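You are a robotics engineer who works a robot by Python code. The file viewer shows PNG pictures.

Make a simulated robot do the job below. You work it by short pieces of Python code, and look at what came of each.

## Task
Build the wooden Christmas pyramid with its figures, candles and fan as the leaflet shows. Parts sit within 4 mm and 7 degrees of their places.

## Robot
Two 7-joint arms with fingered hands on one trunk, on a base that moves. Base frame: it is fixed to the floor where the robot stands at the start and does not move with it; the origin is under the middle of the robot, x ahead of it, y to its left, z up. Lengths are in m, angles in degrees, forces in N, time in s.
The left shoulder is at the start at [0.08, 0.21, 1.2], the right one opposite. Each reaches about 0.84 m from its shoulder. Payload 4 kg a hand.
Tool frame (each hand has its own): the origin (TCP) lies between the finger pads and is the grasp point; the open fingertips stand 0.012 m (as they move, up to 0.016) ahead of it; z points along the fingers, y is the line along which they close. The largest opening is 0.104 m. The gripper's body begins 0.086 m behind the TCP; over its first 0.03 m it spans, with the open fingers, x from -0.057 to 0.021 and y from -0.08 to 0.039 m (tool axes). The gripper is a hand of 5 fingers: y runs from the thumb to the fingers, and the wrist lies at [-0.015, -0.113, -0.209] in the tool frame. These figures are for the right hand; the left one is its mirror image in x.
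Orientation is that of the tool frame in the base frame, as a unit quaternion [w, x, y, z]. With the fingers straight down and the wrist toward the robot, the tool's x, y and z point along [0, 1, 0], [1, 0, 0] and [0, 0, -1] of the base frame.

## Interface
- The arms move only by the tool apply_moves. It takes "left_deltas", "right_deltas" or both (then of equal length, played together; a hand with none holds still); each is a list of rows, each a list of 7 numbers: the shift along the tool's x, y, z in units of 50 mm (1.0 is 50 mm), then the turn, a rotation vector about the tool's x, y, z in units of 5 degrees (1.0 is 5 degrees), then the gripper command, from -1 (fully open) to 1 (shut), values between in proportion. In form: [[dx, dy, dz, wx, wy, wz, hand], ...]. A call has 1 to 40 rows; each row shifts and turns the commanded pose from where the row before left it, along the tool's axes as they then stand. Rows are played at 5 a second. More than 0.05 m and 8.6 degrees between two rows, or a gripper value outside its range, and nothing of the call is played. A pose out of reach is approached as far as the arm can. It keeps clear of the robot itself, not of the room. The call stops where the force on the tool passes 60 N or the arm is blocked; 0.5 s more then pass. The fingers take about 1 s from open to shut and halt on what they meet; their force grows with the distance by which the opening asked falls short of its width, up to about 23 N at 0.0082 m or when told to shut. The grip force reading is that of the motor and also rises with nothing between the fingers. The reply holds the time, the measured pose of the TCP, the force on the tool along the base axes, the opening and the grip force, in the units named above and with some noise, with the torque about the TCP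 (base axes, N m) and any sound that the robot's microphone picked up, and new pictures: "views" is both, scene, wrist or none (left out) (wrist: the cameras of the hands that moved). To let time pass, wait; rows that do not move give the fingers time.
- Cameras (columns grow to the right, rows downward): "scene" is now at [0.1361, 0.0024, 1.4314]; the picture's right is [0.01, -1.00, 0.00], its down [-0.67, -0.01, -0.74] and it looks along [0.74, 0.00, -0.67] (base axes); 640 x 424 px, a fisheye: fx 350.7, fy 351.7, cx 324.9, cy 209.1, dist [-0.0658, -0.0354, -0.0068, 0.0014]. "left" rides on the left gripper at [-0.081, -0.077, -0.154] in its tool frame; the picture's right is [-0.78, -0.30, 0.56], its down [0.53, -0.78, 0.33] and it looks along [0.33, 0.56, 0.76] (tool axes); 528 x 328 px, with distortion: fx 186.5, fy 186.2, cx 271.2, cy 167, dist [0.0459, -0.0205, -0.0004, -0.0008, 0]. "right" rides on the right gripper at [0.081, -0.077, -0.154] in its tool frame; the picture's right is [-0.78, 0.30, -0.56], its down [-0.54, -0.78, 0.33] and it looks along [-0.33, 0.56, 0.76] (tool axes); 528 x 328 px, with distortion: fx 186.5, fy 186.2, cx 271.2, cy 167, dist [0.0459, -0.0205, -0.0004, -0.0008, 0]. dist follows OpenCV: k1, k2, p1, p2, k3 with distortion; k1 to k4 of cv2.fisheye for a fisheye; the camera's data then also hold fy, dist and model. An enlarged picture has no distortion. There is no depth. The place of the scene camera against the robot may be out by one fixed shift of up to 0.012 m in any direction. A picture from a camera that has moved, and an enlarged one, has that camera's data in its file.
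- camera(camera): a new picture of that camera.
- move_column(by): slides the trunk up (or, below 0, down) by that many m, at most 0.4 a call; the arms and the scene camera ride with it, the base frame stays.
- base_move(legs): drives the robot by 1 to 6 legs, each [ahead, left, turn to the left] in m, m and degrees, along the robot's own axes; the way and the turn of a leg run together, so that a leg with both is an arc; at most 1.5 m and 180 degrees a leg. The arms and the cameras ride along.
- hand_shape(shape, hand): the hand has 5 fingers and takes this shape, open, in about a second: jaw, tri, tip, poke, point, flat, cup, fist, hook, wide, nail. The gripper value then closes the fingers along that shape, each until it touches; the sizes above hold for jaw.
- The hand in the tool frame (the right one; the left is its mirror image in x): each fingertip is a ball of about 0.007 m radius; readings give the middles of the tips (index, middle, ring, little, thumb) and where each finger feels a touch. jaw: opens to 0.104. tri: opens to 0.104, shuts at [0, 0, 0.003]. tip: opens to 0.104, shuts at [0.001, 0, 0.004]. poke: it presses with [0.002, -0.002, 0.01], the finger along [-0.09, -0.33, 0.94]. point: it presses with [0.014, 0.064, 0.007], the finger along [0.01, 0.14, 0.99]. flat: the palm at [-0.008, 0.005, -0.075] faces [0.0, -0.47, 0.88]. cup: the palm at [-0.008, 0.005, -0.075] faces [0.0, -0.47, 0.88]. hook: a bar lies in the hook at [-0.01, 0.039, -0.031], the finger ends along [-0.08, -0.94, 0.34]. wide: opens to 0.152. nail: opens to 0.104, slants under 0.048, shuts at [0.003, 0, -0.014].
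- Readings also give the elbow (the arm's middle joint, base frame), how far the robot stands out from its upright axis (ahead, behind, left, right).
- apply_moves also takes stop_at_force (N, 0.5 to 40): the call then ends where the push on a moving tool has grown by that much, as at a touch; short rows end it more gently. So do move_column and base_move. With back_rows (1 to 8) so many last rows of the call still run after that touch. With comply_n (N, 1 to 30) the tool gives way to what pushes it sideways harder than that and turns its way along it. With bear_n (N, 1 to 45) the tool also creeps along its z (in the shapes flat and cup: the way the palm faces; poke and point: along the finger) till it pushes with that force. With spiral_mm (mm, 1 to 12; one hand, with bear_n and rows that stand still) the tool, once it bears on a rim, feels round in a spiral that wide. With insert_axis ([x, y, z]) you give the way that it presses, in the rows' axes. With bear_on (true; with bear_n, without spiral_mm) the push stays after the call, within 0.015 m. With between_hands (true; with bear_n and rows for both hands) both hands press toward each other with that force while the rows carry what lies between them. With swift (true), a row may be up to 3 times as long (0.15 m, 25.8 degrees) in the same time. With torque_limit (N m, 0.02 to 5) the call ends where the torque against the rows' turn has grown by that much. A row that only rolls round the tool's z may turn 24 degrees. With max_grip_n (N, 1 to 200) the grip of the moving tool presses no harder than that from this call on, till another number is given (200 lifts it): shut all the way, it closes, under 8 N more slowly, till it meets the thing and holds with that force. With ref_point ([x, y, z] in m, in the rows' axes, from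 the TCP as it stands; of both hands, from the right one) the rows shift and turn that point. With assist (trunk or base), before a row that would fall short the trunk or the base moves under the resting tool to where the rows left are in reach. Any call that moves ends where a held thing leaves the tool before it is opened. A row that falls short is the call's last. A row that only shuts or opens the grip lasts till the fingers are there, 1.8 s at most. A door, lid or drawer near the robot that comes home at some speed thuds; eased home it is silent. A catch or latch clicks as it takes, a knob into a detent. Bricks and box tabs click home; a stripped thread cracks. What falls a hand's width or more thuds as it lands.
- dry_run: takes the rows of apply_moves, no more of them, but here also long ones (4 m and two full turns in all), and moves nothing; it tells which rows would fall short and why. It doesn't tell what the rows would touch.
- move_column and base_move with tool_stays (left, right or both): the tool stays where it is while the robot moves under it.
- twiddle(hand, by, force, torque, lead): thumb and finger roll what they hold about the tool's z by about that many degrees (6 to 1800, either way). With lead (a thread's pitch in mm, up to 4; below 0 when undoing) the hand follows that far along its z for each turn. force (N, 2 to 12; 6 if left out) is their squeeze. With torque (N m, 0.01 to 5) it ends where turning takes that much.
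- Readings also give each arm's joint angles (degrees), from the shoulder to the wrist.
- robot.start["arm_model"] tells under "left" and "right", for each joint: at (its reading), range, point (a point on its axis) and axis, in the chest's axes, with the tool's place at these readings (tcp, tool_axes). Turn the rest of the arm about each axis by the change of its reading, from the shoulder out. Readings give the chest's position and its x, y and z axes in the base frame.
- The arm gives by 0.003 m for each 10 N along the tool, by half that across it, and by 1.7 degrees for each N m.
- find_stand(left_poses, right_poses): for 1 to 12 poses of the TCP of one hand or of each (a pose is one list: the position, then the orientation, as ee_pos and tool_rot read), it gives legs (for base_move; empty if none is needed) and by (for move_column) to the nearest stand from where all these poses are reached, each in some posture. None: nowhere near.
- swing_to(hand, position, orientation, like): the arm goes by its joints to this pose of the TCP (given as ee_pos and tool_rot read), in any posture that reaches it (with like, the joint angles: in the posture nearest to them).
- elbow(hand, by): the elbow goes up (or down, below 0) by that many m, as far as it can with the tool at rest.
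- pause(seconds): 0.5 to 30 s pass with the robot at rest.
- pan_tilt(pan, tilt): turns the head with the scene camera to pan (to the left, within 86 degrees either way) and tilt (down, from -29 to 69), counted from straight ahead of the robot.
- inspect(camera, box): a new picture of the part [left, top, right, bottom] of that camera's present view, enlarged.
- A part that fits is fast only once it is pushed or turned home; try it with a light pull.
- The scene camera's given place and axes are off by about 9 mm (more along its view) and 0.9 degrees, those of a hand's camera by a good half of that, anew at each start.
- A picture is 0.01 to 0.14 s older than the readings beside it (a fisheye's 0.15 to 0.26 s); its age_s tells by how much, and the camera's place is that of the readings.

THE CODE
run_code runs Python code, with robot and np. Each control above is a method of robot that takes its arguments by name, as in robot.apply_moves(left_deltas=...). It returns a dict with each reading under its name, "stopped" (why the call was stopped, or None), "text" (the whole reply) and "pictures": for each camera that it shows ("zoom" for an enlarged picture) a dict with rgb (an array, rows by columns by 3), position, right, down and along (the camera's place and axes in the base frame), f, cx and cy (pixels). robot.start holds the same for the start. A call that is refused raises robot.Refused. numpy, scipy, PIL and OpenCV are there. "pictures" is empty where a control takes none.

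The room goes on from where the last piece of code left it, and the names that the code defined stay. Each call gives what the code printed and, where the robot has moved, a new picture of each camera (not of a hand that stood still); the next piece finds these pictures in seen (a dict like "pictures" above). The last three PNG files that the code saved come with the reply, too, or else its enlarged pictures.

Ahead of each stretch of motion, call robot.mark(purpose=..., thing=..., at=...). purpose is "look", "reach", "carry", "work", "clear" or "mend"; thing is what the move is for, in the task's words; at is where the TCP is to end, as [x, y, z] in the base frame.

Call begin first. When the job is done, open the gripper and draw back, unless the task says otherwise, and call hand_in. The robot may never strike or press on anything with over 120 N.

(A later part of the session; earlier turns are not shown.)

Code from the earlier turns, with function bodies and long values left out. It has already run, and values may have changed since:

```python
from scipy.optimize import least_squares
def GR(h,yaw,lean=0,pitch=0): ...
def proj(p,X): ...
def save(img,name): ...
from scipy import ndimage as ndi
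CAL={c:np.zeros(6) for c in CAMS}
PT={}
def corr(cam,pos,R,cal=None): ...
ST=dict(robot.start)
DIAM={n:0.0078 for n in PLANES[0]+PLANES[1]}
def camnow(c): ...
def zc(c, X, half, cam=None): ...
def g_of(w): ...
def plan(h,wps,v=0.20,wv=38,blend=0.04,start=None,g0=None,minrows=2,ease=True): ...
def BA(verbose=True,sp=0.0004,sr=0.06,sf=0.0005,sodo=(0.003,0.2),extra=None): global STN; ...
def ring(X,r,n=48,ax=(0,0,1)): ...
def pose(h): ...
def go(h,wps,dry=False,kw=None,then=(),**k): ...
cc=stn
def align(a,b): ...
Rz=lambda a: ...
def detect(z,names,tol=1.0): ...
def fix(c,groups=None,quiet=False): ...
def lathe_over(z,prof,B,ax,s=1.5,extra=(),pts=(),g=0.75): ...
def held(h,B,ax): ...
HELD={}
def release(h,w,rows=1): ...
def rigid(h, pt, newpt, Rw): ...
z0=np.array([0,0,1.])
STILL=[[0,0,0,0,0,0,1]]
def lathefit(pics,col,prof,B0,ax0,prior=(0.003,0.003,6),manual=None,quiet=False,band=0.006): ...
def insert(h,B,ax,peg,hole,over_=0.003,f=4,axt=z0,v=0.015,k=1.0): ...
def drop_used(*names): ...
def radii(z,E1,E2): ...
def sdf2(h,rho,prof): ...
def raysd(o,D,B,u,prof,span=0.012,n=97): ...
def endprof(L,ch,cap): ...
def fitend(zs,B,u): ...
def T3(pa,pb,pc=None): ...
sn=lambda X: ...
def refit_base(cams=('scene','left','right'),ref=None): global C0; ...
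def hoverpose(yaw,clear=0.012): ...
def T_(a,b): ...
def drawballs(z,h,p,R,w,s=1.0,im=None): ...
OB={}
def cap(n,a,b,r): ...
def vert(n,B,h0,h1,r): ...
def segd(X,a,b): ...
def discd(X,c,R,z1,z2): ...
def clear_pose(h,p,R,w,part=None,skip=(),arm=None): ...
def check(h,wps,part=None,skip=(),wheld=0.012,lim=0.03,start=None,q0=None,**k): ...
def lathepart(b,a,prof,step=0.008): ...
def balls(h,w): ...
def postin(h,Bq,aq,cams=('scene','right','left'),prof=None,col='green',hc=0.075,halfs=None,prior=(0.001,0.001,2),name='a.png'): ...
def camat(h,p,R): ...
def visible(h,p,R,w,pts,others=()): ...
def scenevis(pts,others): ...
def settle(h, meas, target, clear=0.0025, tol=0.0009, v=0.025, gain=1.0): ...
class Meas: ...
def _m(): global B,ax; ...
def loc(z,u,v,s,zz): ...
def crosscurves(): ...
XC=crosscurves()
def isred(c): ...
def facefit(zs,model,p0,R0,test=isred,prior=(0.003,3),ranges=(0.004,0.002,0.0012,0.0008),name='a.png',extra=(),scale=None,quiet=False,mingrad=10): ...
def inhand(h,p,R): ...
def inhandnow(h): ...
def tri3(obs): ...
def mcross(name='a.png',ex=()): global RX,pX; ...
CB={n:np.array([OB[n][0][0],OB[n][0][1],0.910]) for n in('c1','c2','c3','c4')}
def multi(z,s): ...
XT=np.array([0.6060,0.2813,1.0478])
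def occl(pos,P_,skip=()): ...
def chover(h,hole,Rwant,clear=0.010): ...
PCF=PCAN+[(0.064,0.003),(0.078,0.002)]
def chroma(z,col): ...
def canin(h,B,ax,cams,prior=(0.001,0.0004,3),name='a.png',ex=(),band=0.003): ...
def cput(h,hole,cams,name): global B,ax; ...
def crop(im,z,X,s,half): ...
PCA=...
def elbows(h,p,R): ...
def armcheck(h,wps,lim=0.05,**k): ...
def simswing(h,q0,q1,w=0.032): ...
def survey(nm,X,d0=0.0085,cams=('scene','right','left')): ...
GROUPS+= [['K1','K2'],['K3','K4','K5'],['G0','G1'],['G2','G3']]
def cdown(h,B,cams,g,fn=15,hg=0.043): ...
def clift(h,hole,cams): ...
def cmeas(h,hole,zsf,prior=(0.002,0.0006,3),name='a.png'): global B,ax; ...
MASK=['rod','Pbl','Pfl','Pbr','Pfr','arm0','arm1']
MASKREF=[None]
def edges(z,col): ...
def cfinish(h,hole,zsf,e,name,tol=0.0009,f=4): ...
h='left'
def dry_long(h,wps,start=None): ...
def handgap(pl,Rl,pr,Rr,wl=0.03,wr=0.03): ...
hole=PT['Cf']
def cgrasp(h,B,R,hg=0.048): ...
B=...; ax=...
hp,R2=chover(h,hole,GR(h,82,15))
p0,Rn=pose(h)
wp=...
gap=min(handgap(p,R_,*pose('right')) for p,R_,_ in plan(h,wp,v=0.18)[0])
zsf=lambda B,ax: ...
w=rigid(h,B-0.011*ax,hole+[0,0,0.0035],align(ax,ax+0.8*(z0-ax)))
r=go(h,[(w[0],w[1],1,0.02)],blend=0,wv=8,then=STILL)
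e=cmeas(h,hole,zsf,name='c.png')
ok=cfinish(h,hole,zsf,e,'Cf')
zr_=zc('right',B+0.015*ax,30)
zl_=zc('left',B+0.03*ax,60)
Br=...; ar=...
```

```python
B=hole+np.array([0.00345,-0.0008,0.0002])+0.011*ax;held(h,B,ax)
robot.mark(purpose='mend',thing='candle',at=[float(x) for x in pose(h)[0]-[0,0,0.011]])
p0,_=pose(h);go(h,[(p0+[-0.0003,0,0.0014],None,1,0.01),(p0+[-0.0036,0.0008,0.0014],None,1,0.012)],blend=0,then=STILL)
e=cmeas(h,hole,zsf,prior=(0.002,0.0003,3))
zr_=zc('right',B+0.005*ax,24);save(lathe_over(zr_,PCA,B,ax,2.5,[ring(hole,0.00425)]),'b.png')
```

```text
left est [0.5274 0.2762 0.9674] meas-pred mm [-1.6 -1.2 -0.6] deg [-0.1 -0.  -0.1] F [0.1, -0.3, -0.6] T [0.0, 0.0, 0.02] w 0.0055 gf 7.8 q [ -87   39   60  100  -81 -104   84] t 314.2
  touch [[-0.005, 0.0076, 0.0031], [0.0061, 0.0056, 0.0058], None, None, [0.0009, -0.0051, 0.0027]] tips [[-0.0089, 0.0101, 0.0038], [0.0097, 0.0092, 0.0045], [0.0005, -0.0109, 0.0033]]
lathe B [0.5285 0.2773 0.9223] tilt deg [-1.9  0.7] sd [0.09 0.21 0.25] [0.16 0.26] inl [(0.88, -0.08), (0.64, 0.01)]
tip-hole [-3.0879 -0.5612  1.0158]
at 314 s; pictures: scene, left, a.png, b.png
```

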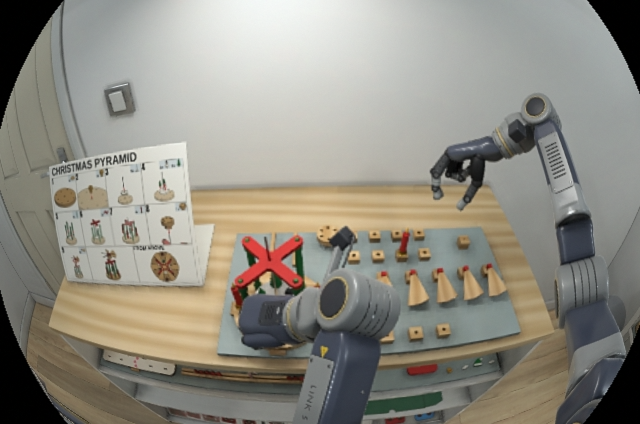

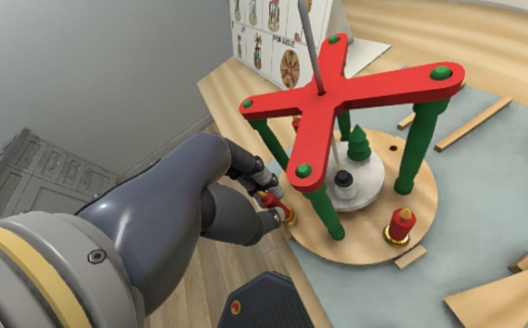

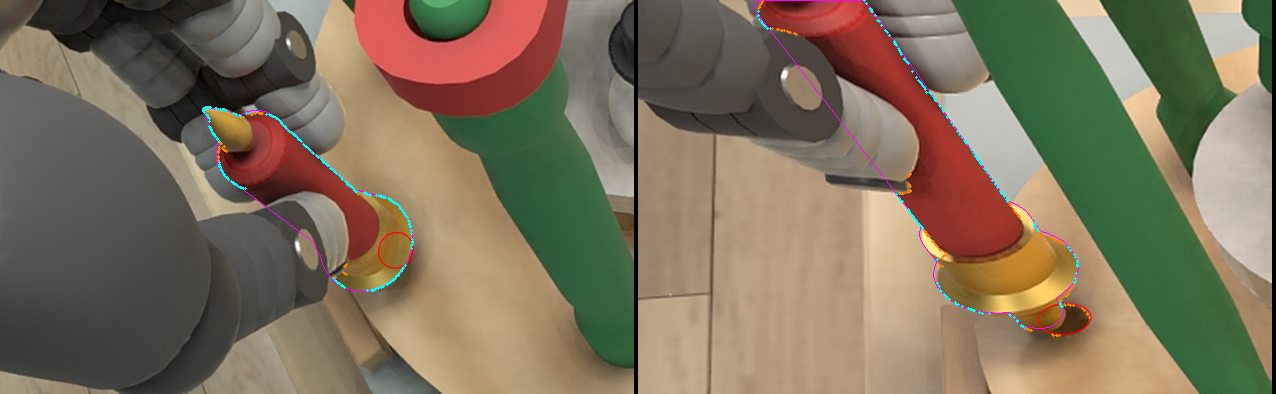

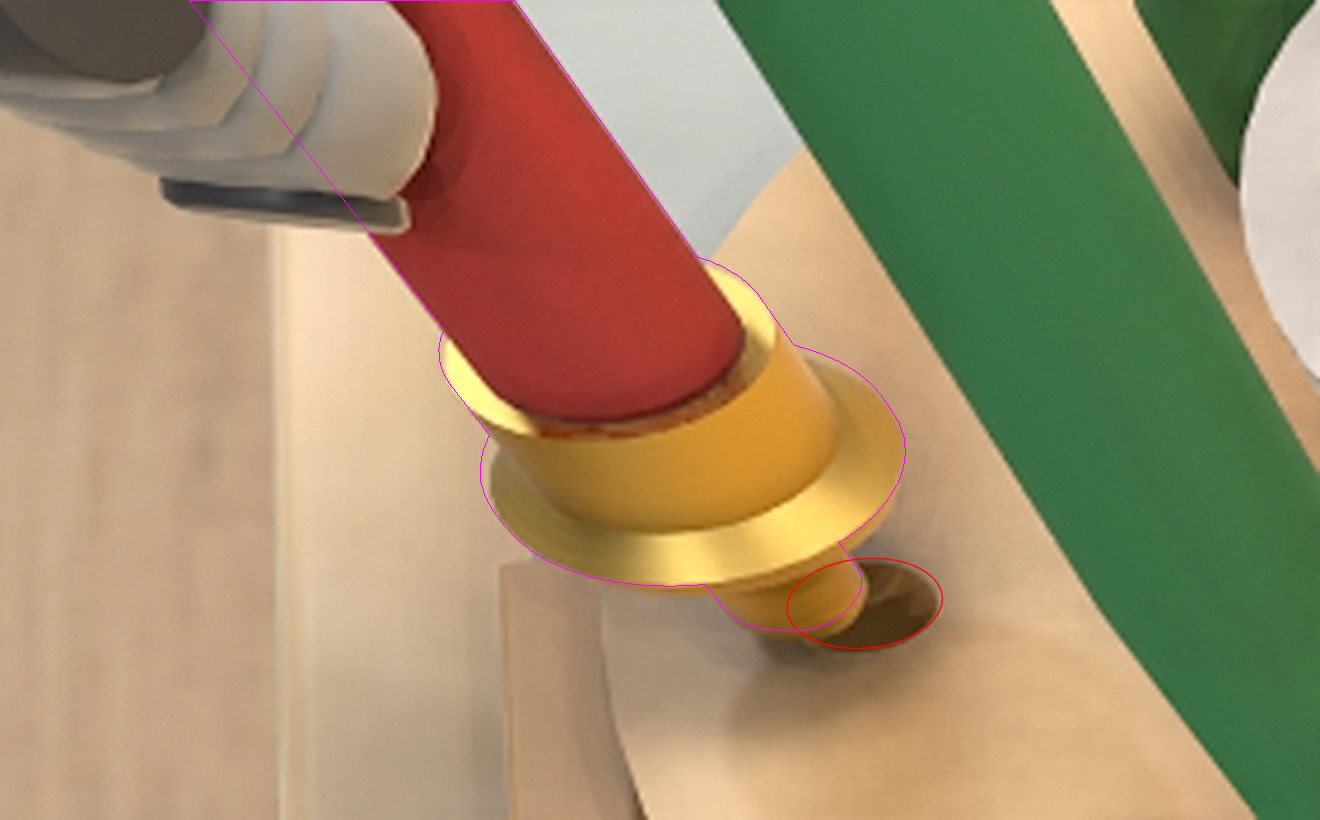

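```python
p0,_=pose(h);go(h,[(p0+[0.0026,0.0010,0.0002],None,1,0.01)],blend=0,then=STILL)
e=cmeas(h,hole,zsf,prior=(0.002,0.0003,3))
zr_=zc('right',B+0.005*ax,24);save(lathe_over(zr_,PCA,B,ax,2.5,[ring(hole,0.00425)]),'b.png')
```

```text
left est [0.5299 0.2772 0.9676] meas-pred mm [-0.1  0.1 -0.2] deg [ 0.  -0.1 -0. ] F [0.8, -0.6, 0.6] T [-0.04, 0.01, -0.03] w 0.0055 gf 7.6 q [ -86   39   60   99  -81 -104   84] t 315.1
  touch [[-0.0048, 0.0059, 0.0035], [0.0064, 0.0055, 0.0045], None, None, [0.0017, -0.0059, 0.0027]] tips [[-0.0089, 0.0092, 0.0035], [0.0097, 0.0092, 0.0045], [0.0009, -0.011, 0.0026]]
lathe B [0.5314 0.2786 0.9223] tilt deg [-2.8 -0. ] sd [0.09 0.21 0.25] [0.17 0.27] inl [(0.88, -0.09), (0.68, 0.02)]
tip-hole [-0.0546  0.9198  1.1162]
at 315 s; pictures: scene, a.png, b.png
```

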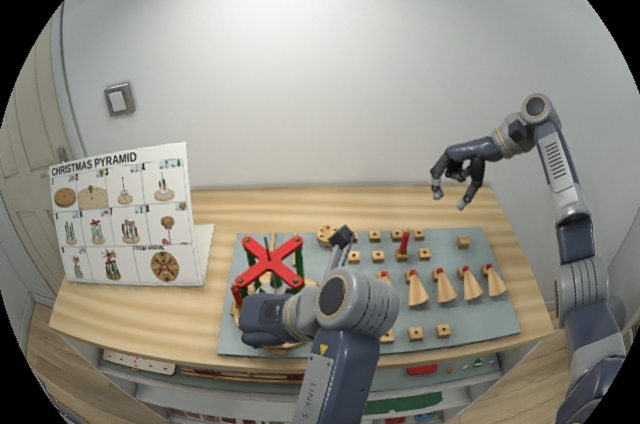

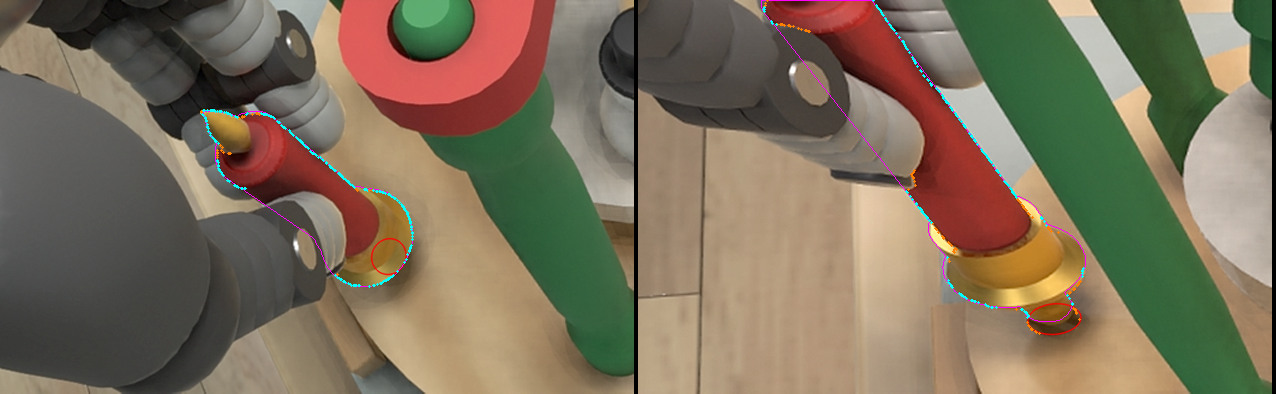

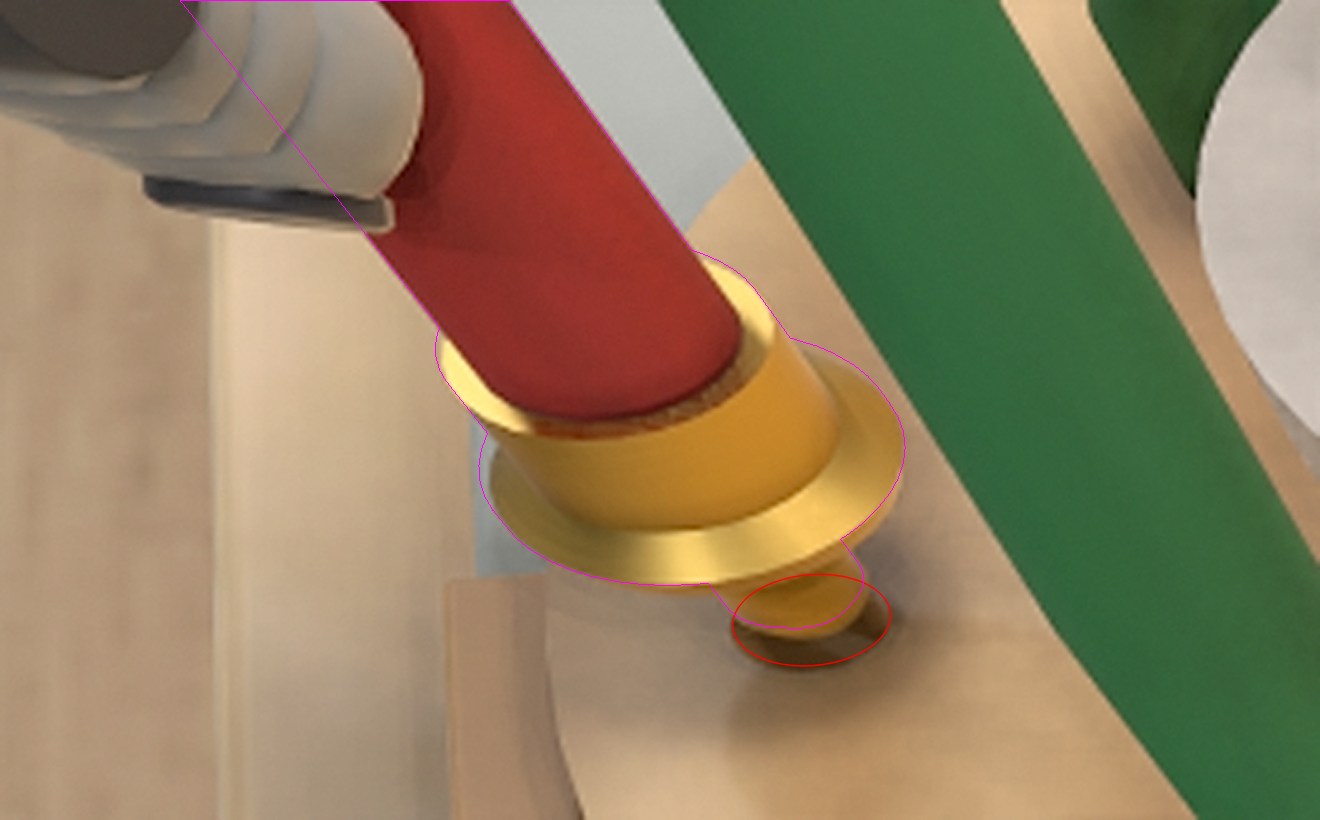

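```python
p0,_=pose(h)
r=go(h,[(p0+[-0.0004,-0.0003,-0.0005],None,1,0.006),(p0+[-0.0004,-0.0003,-0.0045],None,1,0.01),(p0+[0.0012,-0.0003,-0.016],None,1,0.015)],blend=0,kw=dict(stop_at_force=4))
print('went',(pose(h)[0]-p0)*1e3);e=cmeas(h,hole,zsf,prior=(0.002,0.001,3));print('B-hole',(B-hole)*1e3)
```

```text
STOPPED: stopped in row 8 (left hand): the force on the tool changed by as much as was asked; the commanded pose now lies on the row's line, as far along as the tool got
left est [0.5301 0.2776 0.9547] meas-pred mm [-1.   0.7  3.2] deg [-0. -0. -0.] F [-0.3, -0.3, 1.3] T [0.01, 0.05, 0.01] w 0.0042 gf 10.2 q [ -87   37   61   98  -79 -103   86] t 317.3
  touch [[-0.0053, 0.0056, 0.0028], [0.0052, 0.0051, 0.0064], None, None, [0.0011, -0.0045, 0.0025]] tips [[-0.0089, 0.0092, 0.0035], [0.0095, 0.0094, 0.0044], [0.001, -0.0096, 0.0029]]
went [  0.1948   0.3746 -12.8473]
lathe B [0.5317 0.2784 0.9101] tilt deg [-1.5  1. ] sd [0.13 0.35 0.47] [0.18 0.32] inl [(0.79, 0.08), (0.39, -0.35)]
tip-hole [ -0.0173   0.4681 -11.1294]
B-hole [-0.2988  0.6694 -0.1349]
at 317 s; pictures: scene, left, a.png
```

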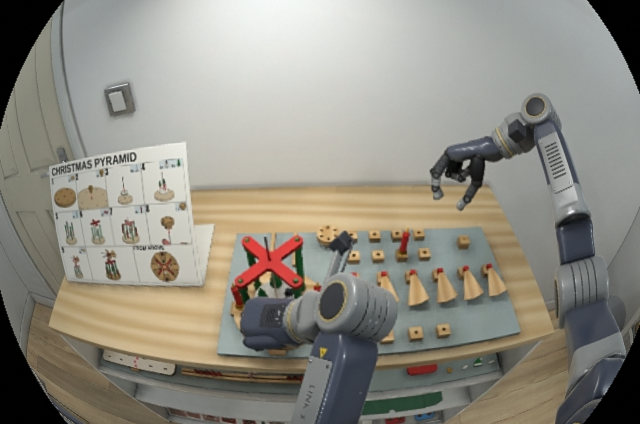

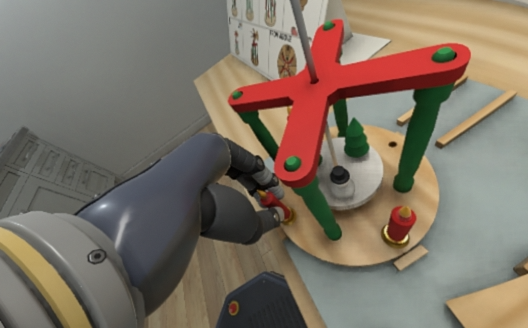

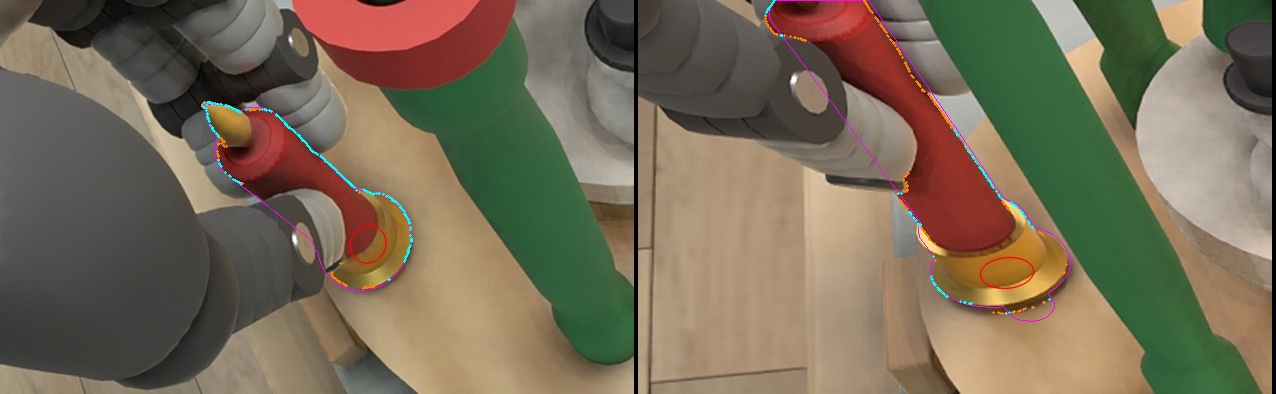

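```python
vert('Cf',PT['Cf'],0,0.07,0.0075);MASKREF[0]=None;h='left';p0,Rn=pose(h);g=g_of(0.028);print(ST['left_elbow'])
tp2=dict(Cb=PT['Cb'],Cb5=PT['Cb']+[0,0,0.05],hub=np.array([0.606,0.282,1.11]),H0=np.array([0.787,0.192,0.924]),bl=np.array([0.68,0.02,0.92]))
Rr=GR('right',80,16);pr=PT['Cb']+[0,0,0.06]
for p,yaw,L in[([0.62,0.44,1.02],-45,30),([0.62,0.44,1.0],-55,25),([0.61,0.44,1.0],-45,40),([0.60,0.44,1.0],-60,35),([0.63,0.43,1.0],-50,20)]:
    p=np.array(p);R=GR(h,yaw,L);print(p,yaw,L,{n:round(d*1e3) for n,(d,j) in clear_pose(h,p,R,0.028).items() if d<0.05},[occl(camat(h,p,R)[0],PT['Cb']+[0,0,z]) for z in(0,0.02,0.05)],'fan gap',round((discd(p+balls(h,0.028)[0]@R.T,np.array([0.606,0.282,0]),0.11,1.09,1.135)-balls(h,0.028)[1]).min()*1e3))
    visible(h,p,R,0.028,tp2,[('right',pr,Rr,0.012)])
    wp=[(p0+[-0.008,0,0.05],None,g,0.1),([0.485,0.31,1.035],GR(h,60,15),g),([0.52,0.43,1.03],GR(h,5,20),g),(p,R,g)]
    r=go(h,wp,dry=True,g0=g,v=0.2,wv=42)
```

```text
[0.1921, 0.2194, 1.0115]
[0.62 0.44 1.02] -45 30 {'leaflet': 14} ['Pbl4', 'Pbl4', 'Pbl4'] fan gap 40
  cam [0.57  0.5   1.195] Cb:(286,146) 0.37m 18 | Cb5:(285,128) 0.34m -2 | hub:(350,33) 0.24m 66 | H0:(261,100) 0.46m -5 | bl:(329,71) 0.56m 45
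19 rows: every row is in reach
[0.62 0.44 1.  ] -55 25 {'leaflet': 8} ['Pbl3', 'Pbl3', 'Pbl3'] fan gap 41
  cam [0.569 0.499 1.175] Cb:(274,137) 0.36m 20 | Cb5:(269,118) 0.32m -3 | hub:(316,-4) 0.23m 66 | H0:(240,96) 0.45m -6 | bl:(304,55) 0.55m 46
20 rows: every row is in reach
[0.61 0.44 1.  ] -45 40 {'leaflet': 9} ['Pbl8', 'Pbl8', 'Pbl8'] fan gap 57
  cam [0.581 0.521 1.171] Cb:(273,143) 0.36m 17 | Cb5:(275,123) 0.33m -3 | hub:(355,30) 0.25m 66 | H0:(251,96) 0.46m -5 | bl:(318,80) 0.57m 37
20 rows: every row is in reach
[0.6  0.44 1.  ] -60 35 {'Cl': 48, 'leaflet': 13} ['Pbl7', 'Pbl7', 'Pbl7'] fan gap 43
  cam [0.58  0.518 1.173] Cb:(249,141) 0.36m 5 | Cb5:(246,121) 0.33m -3 | hub:(299,13) 0.25m 66 | H0:(214,99) 0.46m -6 | bl:(277,68) 0.57m 38
21 rows: every row is in reach
[0.63 0.43 1.  ] -50 20 {'leaflet': 5} ['Pbl-1', 'Pbl-1', 'Pbl-1'] fan gap 32
  cam [0.562 0.474 1.173] Cb:(288,138) 0.34m 18 | Cb5:(283,119) 0.31m -2 | hub:(331,-12) 0.21m 66 | H0:(255,94) 0.44m -5 | bl:(325,46) 0.53m 51
20 rows: every row is in reach
at 317 s; pictures: scene
```

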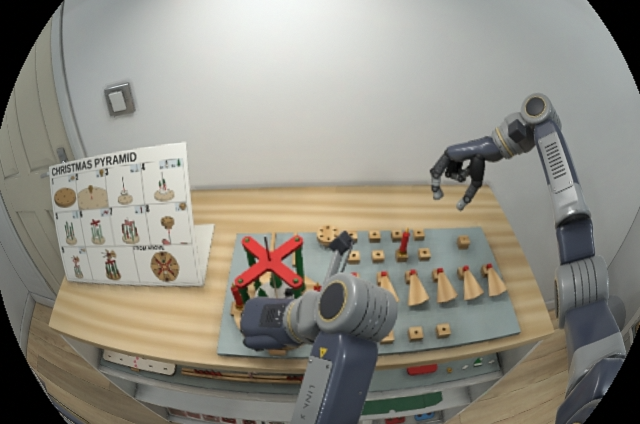

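```python
LO=np.array([0.613,0.442,1.03]);RLO=GR(h,-44,38)
wp=[(p0+[-0.008,0,0.05],None,g,0.1),([0.485,0.31,1.035],GR(h,60,15),g),([0.515,0.435,1.035],GR(h,5,22),g),(LO,RLO,g)]
check(h,wp,g0=g,v=0.2,wv=42,lim=0.03);r=go(h,wp,dry=True,g0=g,v=0.2,wv=42);assert 'every row' in r['text']
robot.mark(purpose='clear',thing='candle',at=[float(x) for x in LO])
r=release(h,0.028);r=go(h,wp,v=0.2,wv=42,then=[[0,0,0,0,0,0,g]]);print(ST['left_elbow'])
h='right';n='c3';g=g_of(0.030);p0,Rn=pose(h)
R=GR(h,50,14);gp=cgrasp(h,CB[n],R,0.043)
wp=[(gp+[0,-0.008,0.075],R,g),(gp+[0,0,0.04],R,g,0.08)]
q=check(h,wp+[(gp,R,g,0.05)],v=0.16,lim=0.03)
b_=R.T@(CB[n]-gp);a_=R.T@z0
for yaw,L in[(76,14),(82,14),(80,10)]:
    R2=GR(h,yaw,L);hp=PT['Cb']+[0,0,0.021]-R2@b_
    wp2=[(gp+[0,0.003,0.045],R,1,0.1),([0.745,0.16,1.01],GR(h,60,L),1),([0.725,0.265,1.005],GR(h,yaw-6,L-3),1),(hp+[0.02,0,0.025],GR(h,yaw-1,L-1),1),(hp+[0.003,0,0.012],R2,1,0.1),(hp,R2,1,0.05)]
    print(yaw,L,dry_long(h,wp+[(gp,R)]+wp2+[(hp-[0,0,0.022],R2)])[:220])
    check(h,wp2+[(hp-[0,0,0.021],R2,1,0.05)],part=lathepart(b_,a_,PCF,0.006),start=(gp,R),q0=q,g0=1,v=0.18,lim=0.025,skip=('c3','base'))
```

```text
clear mm (row,ball): {'Cf': (6, 1, 16), 'Pfl': (7, 1, 2), 'arm0': (16, 3, 4), 'leaflet': (16, 19, 32), 'platter': (22, 1, 0), 'Pfr': (27, 1, 18), 'fig1': (29, 1, 0)} q end [  -0.   93.  112.   62.  -73. -113.  -88.]
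19 rows: every row is in reach
  >> left_mean force: [0.11, -0.14, 0.38]
  >> right_mean force: [-0.24, -0.02, -0.3]
left est [0.5301 0.2776 0.9546] meas-pred mm [-0.   0.1 -0.2] deg [-0.  0.  0.] F [0.5, -0.5, 0.1] T [0.01, 0.03, 0.01] w 0.0262 gf 0.0 q [ -87   37   61   98  -79 -103   86] t 319.0
left est [0.6133 0.4395 1.0298] meas-pred mm [ 0.5 -3.5 -0.3] deg [-0.   0.   0.2] F [-0.4, -0.8, -0.4] T [-0.01, 0.01, 0.0] w 0.0262 gf 0.1 q [  -3   90  108   64  -67 -116  -87] t 324.2
[0.4955, 0.3597, 1.2695]
  clear mm (row,ball): {'c3': (8, 8, 16)} q end [ 21.  59. -37.  47.  66. -81. -41.]
76 14 every row is in reach
  clear mm (row,ball): {'mat': (4, 15, 44), 'arm0': (9, 13, 21), 'Pbr': (10, 14, 20), 'Pbl': (20, 14, 2), 'platter': (21, 14, 47)} q end [ -9.  65. -39.  36.  71. -77. -44.]
82 14 every row is in reach
  clear mm (row,ball): {'mat': (4, 15, 44), 'Pbr': (14, 14, 20), 'arm0': (14, 13, 21), 'Pbl': (17, 14, 2), 'platter': (21, 14, 47), 'fig0': (24, 15, 0), 'arm1': (25, 12, 5)} q end [-11.  68. -38.  28.  73. -79. -53.]
80 10 every row is in reach
  clear mm (row,ball): {'mat': (4, 16, 44), 'arm0': (5, 14, 21), 'Pbr': (7, 14, 20), 'Pbl': (14, 14, 2), 'platter': (19, 16, 0), 'arm1': (20, 13, 5), 'fig0': (22, 16, 0)} q end [ -8.  64. -41.  39.  70. -77. -47.]
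at 324 s; pictures: scene, left
```

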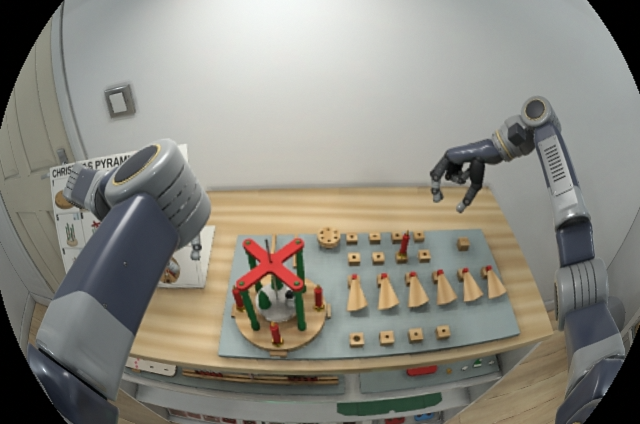

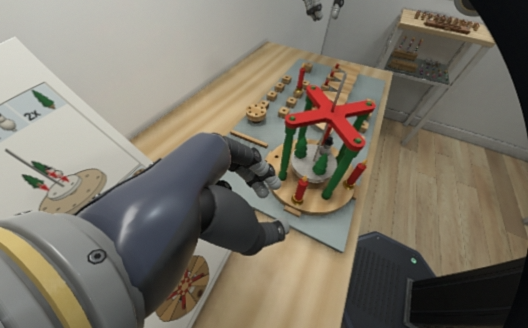

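```python
R=GR(h,50,19);gp=cgrasp(h,CB[n],R,0.043)
PT['K7']=CB['c2'].copy();DIAM['K7']=0.0087;GROUPS[[i for i,g_ in enumerate(GROUPS) if 'K1' in g_][0]].append('K7')
robot.mark(purpose='reach',thing='candle',at=[float(x) for x in gp])
r=go(h,[(gp+[0,-0.008,0.075],R,g),(gp+[0,0,0.04],R,g,0.08)],v=0.16,then=[[0,0,0,0,0,0,g]])
cams=('scene','right');B,ax=canin(h,CB[n],z0,cams,prior=(0.0004,0.0002,0.3),name='b.png')
hole=PT['Cb']
if cdown(h,CB[n],cams,g,fn=12):
    OB.pop(n);B,ax=clift(h,hole,cams)
```

```text
right est [0.7414 0.0334 0.9974] meas-pred mm [-0.9  0.8  1.2] deg [ 0.1  0.  -0.1] F [0.2, -0.1, -1.0] T [-0.03, -0.02, 0.03] w 0.0272 gf 0.0 q [ 21  64 -33  46  69 -88 -37] t 326.5
lathe B [0.7423 0.0338 0.91  ] tilt deg [ 0.1 -0. ] sd [0.1  0.06 0.16] [0.16 0.13] inl [(0.78, -0.0), (0.84, -0.04)]
in tool: axis [ 0.3247  0.0048 -0.9458] lean 18.9 at tip level mm [-1.5151 -0.055   3.5   ] h 84.5
right est [0.7415 0.0323 0.9557] meas-pred mm [0.6 0.1 0.4] deg [ 0.2 -0.  -0.1] F [-0.2, 0.3, -0.8] T [0.01, -0.01, 0.01] w 0.0272 gf 0.0 q [ 21  61 -33  43  68 -84 -41] t 327.8
lathe B [0.7423 0.0339 0.91  ] tilt deg [0.1 0.1] sd [0.11 0.06 0.16] [0.18 0.14] inl [(0.79, -0.0), (0.76, 0.03)]
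in tool: axis [ 0.3258  0.0056 -0.9454] lean 19.0 at tip level mm [0.0247 1.5042 3.5   ] h 42.5
  >> left_mean force: [0.07, 0.06, 0.19]
  >> right_mean force: [0.18, 0.15, 0.16]
right est [0.7417 0.0323 0.9559] meas-pred mm [0.7 0.1 0.6] deg [ 0.1 -0.1 -0. ] F [0.1, 0.6, 0.2] T [0.01, -0.03, 0.02] w 0.0048 gf 12.0 q [ 21  61 -33  43  68 -84 -41] t 329.3
  touch [[0.0048, 0.0047, 0.0033], [-0.0062, 0.008, 0.0056], None, None, [-0.0007, -0.0044, 0.0027]] tips [[0.0089, 0.0073, 0.0045], [-0.0092, 0.0113, 0.0042], [-0.0003, -0.0097, 0.003]]
right est [0.7415 0.0319 0.9727] meas-pred mm [-0.6 -1.  -0.7] deg [-0.1  0.1 -0. ] F [-0.5, -0.1, -0.3] T [0.01, -0.01, -0.01] w 0.0034 gf 12.0 q [ 21  62 -33  45  68 -86 -39] t 330.5
  touch [[0.0051, 0.0048, 0.0026], [-0.0064, 0.0069, 0.0049], None, None, [-0.0007, -0.0049, 0.0033]] tips [[0.0089, 0.0073, 0.0045], [-0.0092, 0.0113, 0.0042], [-0.0003, -0.0097, 0.003]]
lathe B [0.7405 0.0335 0.9264] tilt deg [ 1.9 -0.4] sd [0.15 0.08 0.26] [0.24 0.19] inl [(0.4, 0.07), (0.58, -0.01)]
in tool: axis [ 0.2989  0.018  -0.9541] lean 17.4 at tip level mm [-0.6075  1.1672  3.5   ] h 43.0
at 331 s; pictures: scene, right, b.png, a.png
```

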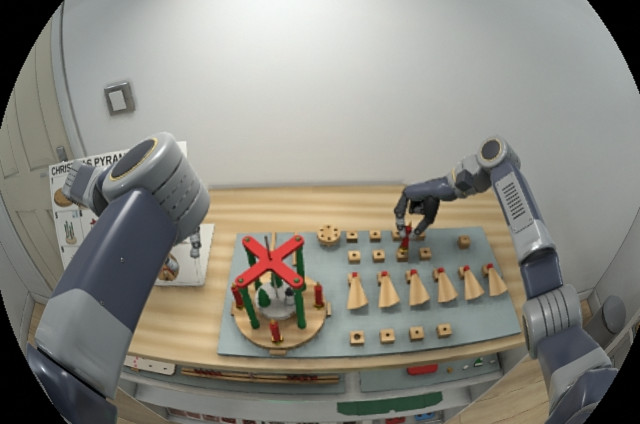

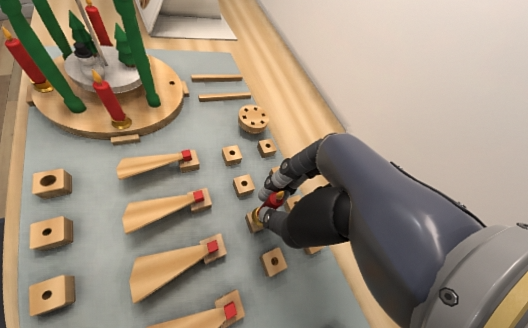

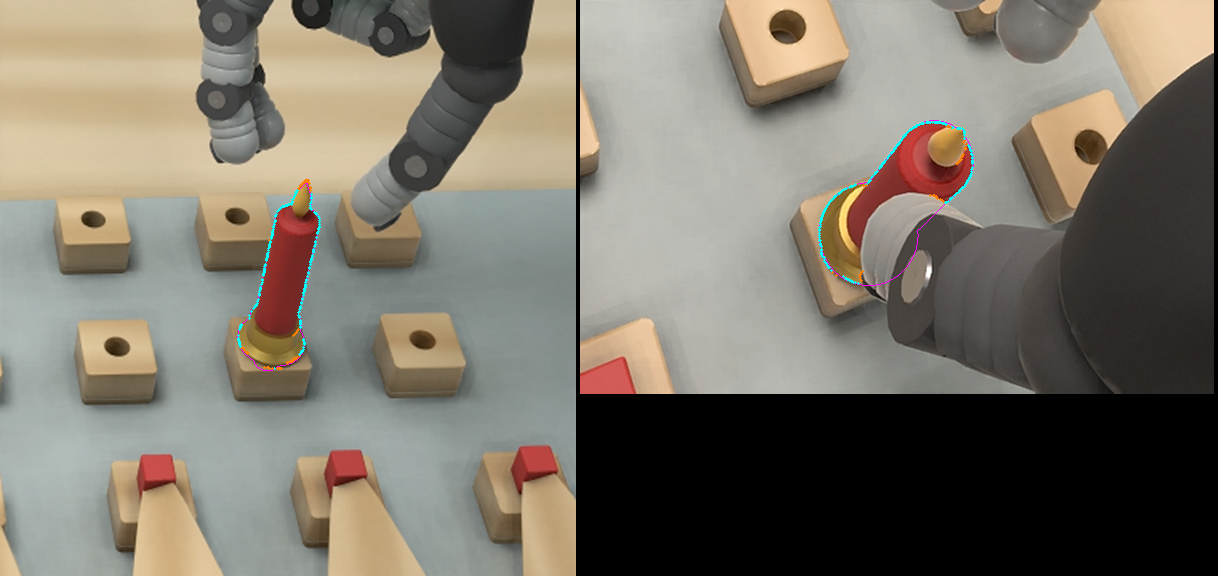

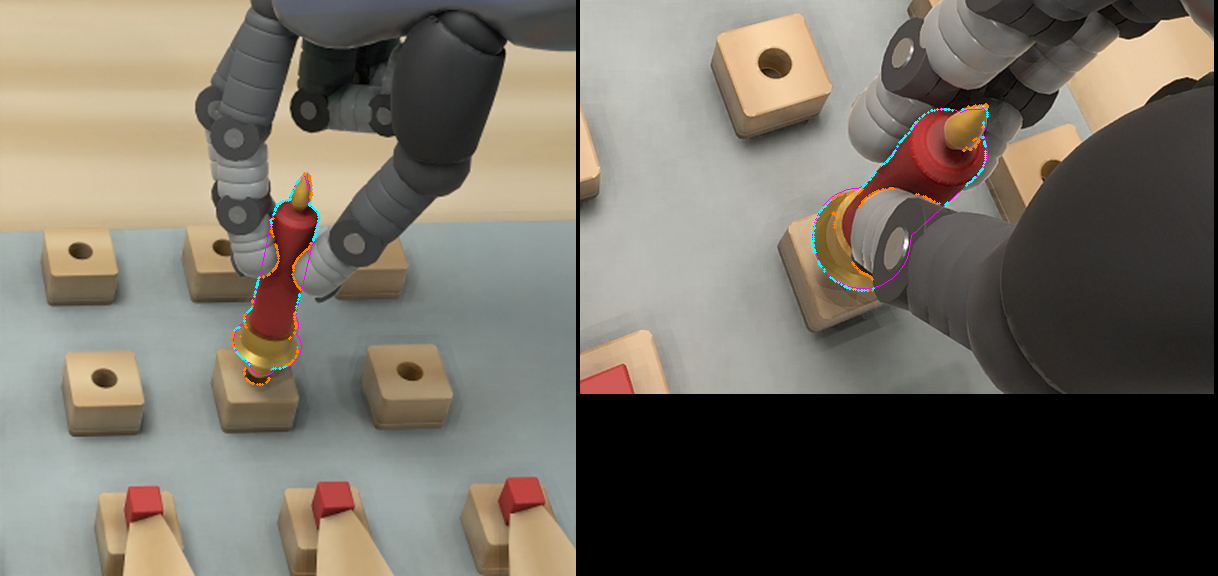

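```python
hp,R2=chover(h,hole,GR(h,81,16));p0,Rn=pose(h)
wp=[(p0+[0,0.005,0.028],None,1,0.12),([0.745,0.16,1.01],GR(h,60,17),1),([0.72,0.265,1.0],GR(h,75,13),1),(hp+[0.018,0,0.022],GR(h,80,14),1),(hp+[0.003,0,0.012],R2,1,0.1),(hp,R2,1,0.05)]
check(h,wp+[(hp-[0,0,0.021],R2,1,0.05)],part=lathepart(*HELD[h],PCF,0.006),v=0.18,lim=0.03,skip=('base',));r=go(h,wp+[(hp-[0,0,0.024],R2,1,0.05)],dry=True,v=0.18);assert 'every row' in r['text']
r=go(h,wp,v=0.18,then=STILL+STILL)
MASKREF[0]=hole+[0,0,0.045]
zsf=lambda B,ax:[zc('scene',B+0.02*ax,22),zc('right',B+0.03*ax,60),zc('left',B+0.02*ax,38)]
e=cmeas(h,hole,zsf,prior=(0.002,0.001,5));e=cmeas(h,hole,zsf,prior=(0.002,0.001,5))
```

```text
clear mm (row,ball): {'mat': (4, 14, 44), 'Pbr': (16, 12, 18), 'arm0': (18, 12, 21), 'Pbl': (19, 12, 2), 'platter': (21, 12, 46), 'fig0': (24, 14, 0), 'arm1': (28, 11, 5), 'figt0': (29, 12, 0)} q end [-12.  69. -35.  24.  73. -81. -53.]
14 rows: every row is in reach
  >> left_mean force: [0.49, -0.04, 0.15]
  >> right_mean force: [0.09, -0.11, 0.0]
right est [0.6801 0.2843 0.9764] meas-pred mm [ 0.6 -0.4 -2. ] deg [-0.1 -0.1  0.3] F [-0.4, 1.7, -1.4] T [-0.02, 0.02, -0.02] w 0.0032 gf 11.6 q [-10  70 -36  30  73 -84 -49] t 334.1
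  touch [[0.0045, 0.0045, 0.0033], [-0.0059, 0.0073, 0.0054], None, None, [-0.0004, -0.0056, 0.0028]] tips [[0.0081, 0.0065, 0.0048], [-0.0092, 0.0113, 0.0042], [-0.0003, -0.0097, 0.003]]
right fix: none
lathe B [0.6807 0.2849 0.9305] tilt deg [-0.1  0.5] sd [0.08 0.14 0.17] [0.17 0.28] inl [(0.2, -0.17), (0.72, 0.0), (0.54, -0.08)]
tip-hole [ 1.3254 -1.0027  9.2355]
right fix: none
lathe B [0.6805 0.285  0.9321] tilt deg [0.6 1.9] sd [0.08 0.13 0.18] [0.23 0.27] inl [(0.75, 0.14), (0.39, -0.03), (0.44, 0.05)]
tip-hole [ 1.0216 -1.2147 10.8278]
at 334 s; pictures: scene, right, a.png
```

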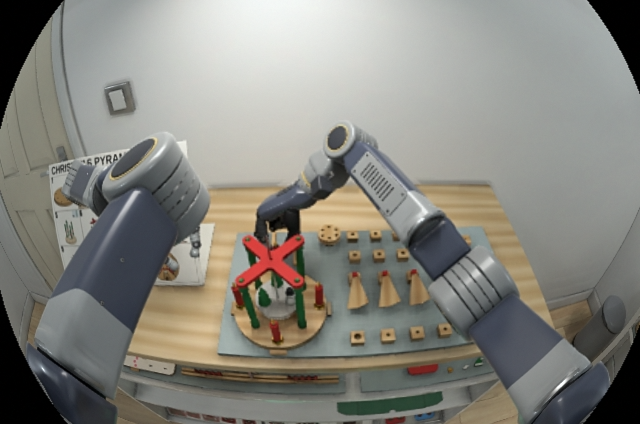

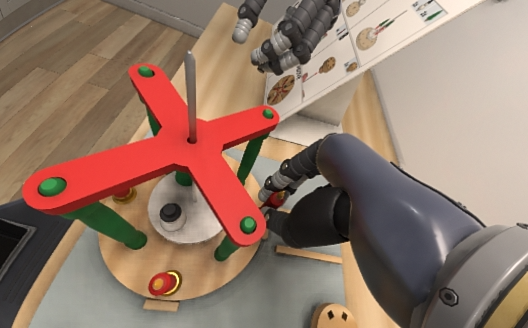

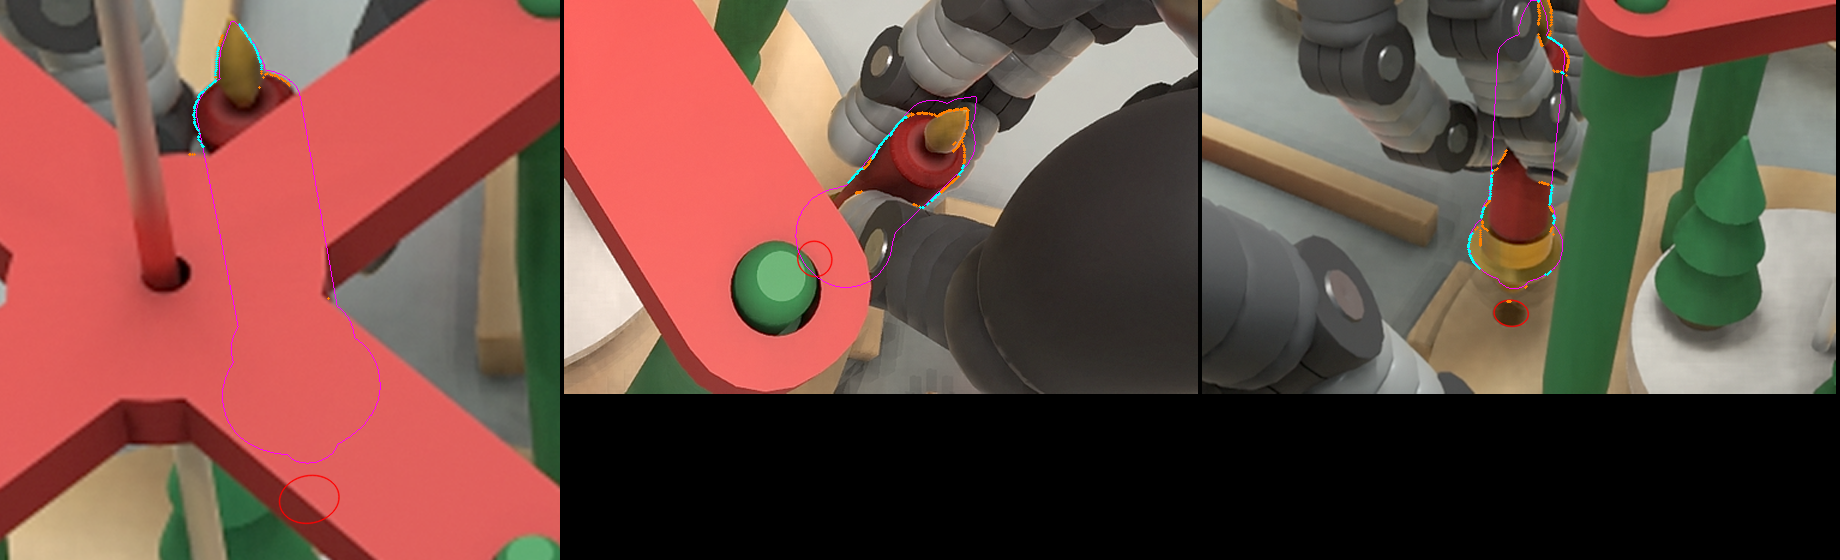

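```python
for c in('scene','left'):fix(c)
XT,RXT=facefit([zc('scene',XT,48),zc('left',XT,72)],XC,XT,Rz(-42.4),prior=(0.001,0.3),name='b.png')
def matchedges(z,X,N,T,rg,test=isred,mingrad=10):
    zq=cc(z);im=ndi.gaussian_filter(z['rgb'].astype(float),(0.7,0.7,0));uv=proj(zq,X)
    tv=proj(zq,X+1e-4*T)-uv;n=np.c_[-tv[:,1],tv[:,0]];n/=np.linalg.norm(n,axis=1)[:,None]+1e-12;n*=np.sign(((proj(zq,X+1e-4*N)-uv)*n).sum(1))[:,None]
    dep=(X-zq['position'])@np.array(zq['along']);ppm=z['f']/np.maximum(dep,0.02);H,W=im.shape[:2];L=max(2.5,rg*np.median(ppm));ts=np.arange(-L-3,L+3.01,0.25)
    Q=uv[:,None]+ts[None,:,None]*n[:,None];ok=(Q.min(1)>0).all(1)&(Q[...,0].max(1)<W-1)&(Q[...,1].max(1)<H-1)&(dep>0.03)
    C=np.stack([ndi.map_coordinates(im[...,c],[Q[...,1],Q[...,0]],order=1,mode='nearest') for c in range(3)],-1)
    G=np.linalg.norm(C[:,4:]-C[:,:-4],axis=2);tg=ts[2:-2];keep=[];tt=[]
    for i in np.nonzero(ok)[0]:
        g_=G[i];pk=[j for j in range(10,len(g_)-10) if g_[j]>=g_[j-1] and g_[j]>g_[j+1] and g_[j]>mingrad]
        pk=[j for j in pk if test(C[i,j-8][None])[0] and (not test(C[i,j+12][None])[0] or C[i,j+12,0]<0.8*C[i,j-8,0])]
        if pk:j=max(pk,key=lambda j:C[i,j-8,0]-8*abs(tg[j])/L);keep.append(i);tt.append(tg[j])
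    k=np.array(keep,int);return k,(uv[k]+np.array(tt)[:,None]*n[k] if len(k) else np.zeros((0,2))),n[k],ppm[k]
_fix=fix
USEX=[True]
def fix(c,groups=None,quiet=False,wh=1.0):
    cam=camnow(c);k=(c,)+tuple(np.round(cam['position'],4));STN.pop(k,None);O=[];seen_=set()
    for g in GROUPS:
        g=[n for n in g if n not in seen_]
        if not g:continue
        z=zc(c,np.mean([PT[n] for n in g],0),42 if c=='scene' else 55,cam)
        if z is None:continue
        for n,(u,v) in detect(z,[n for gg in GROUPS for n in gg if n not in seen_]).items():
            seen_.add(n);O.append((n,np.array([(u-z['cx'])/z['f'],(v-z['cy'])/z['f']]),z['f']))
    Rn=np.array([cam['right'],cam['down'],cam['along']]).T;X=np.array([PT[o[0]] for o in O]).reshape(-1,3);xy=np.array([o[1] for o in O]).reshape(-1,2);f=np.array([o[2] for o in O])
    d=np.linalg.norm(cam['position']-XT);zx=zc(c,XT,48 if c=='scene' else int(np.clip(19/d,40,150)),cam) if USEX[0] else None
    XW=XT+XC[0]@RXT.T;NW=XC[1]@RXT.T;TW=np.cross(RXT[:,2],NW);pri=np.r_[[0.0005]*3,[np.radians(0.1)]*3];x=np.zeros(6);E=None
    def res(x,sc=0.0003):
        pos,R=corr(c,cam['position'],Rn,CAL[c]+x);q=(X-pos)@R;r=[((q[:,:2]/q[:,2:]-xy)*f[:,None]/0.7).ravel()*wh]
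        if E is not None:
            q=(XW[E[0]]-pos)@R;uv=q[:,:2]/q[:,2:]*zx['f']+[zx['cx'],zx['cy']];s=((uv-E[1])*E[2]).sum(1)/E[3];r.append(np.sign(s)*np.sqrt(np.log1p((s/sc)**2))*sc/0.0002*0.35)
        return np.concatenate(r+[x/pri])
    for rg in(0.002,0.001,0.0007):
        if zx is not None:
            E=matchedges(zx,XW,NW,TW,rg)
            if len(E[0])<40:E=None
        if not O and E is None:print(c,'fix: none');return
        s=least_squares(res,x,x_scale=pri,loss='soft_l1',args=(rg*0.4,));x=s.x;STN[k]=x
        if E is None:break
    if not quiet:print(c,'fix holes',len(O),'res',(np.abs(s.fun[:2*len(O)]).mean()*0.7).round(2) if O else None,'edges',None if E is None else (len(E[0]),round(float(np.median(np.abs(s.fun[2*len(O):-6])))*0.2/0.35,2)),'corr',(x[:3]*1e3).round(1),np.degrees(x[3:]).round(2))
for c in('scene','left','right'):fix(c)
e=cmeas(h,hole,zsf,prior=(0.002,0.001,5));e=cmeas(h,hole,zsf,prior=(0.002,0.001,5))
```

```text
scene fix n 14 before px 0.8 after 0.23 max 0.8
left fix n 1 before px 2.2 after 0.31 max 0.4
face p [0.606  0.2813 1.0477] tilt [0.  0.1] yaw -42.2 sd [0.09 0.08 0.09] [0.13 0.12 0.08] inl [(307, 317), (145, 304)]
scene fix holes 14 res 0.24 edges (317, 0.04) corr [ 0.1 -0.2 -0.1] [-0.02  0.   -0.1 ]
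left fix holes 1 res 0.07 edges (305, 0.09) corr [0.9 0.7 0.3] [-0.03  0.1  -0.01]
right fix holes 0 res None edges (275, 0.07) corr [ 0.5 -1.6 -0.4] [0.02 0.02 0.01]
lathe B [0.6797 0.2855 0.9321] tilt deg [1.  1.4] sd [0.08 0.12 0.16] [0.2  0.25] inl [(0.7, 0.27), (0.65, -0.19), (0.47, -0.1)]
tip-hole [ 0.0881 -0.6039 10.8833]
lathe B [0.6797 0.2854 0.932 ] tilt deg [0.9 1.3] sd [0.08 0.12 0.16] [0.19 0.24] inl [(0.47, 0.34), (0.68, -0.17), (0.45, -0.09)]
tip-hole [ 0.1223 -0.6659 10.7715]
at 334 s; pictures: b.png, a.png
```

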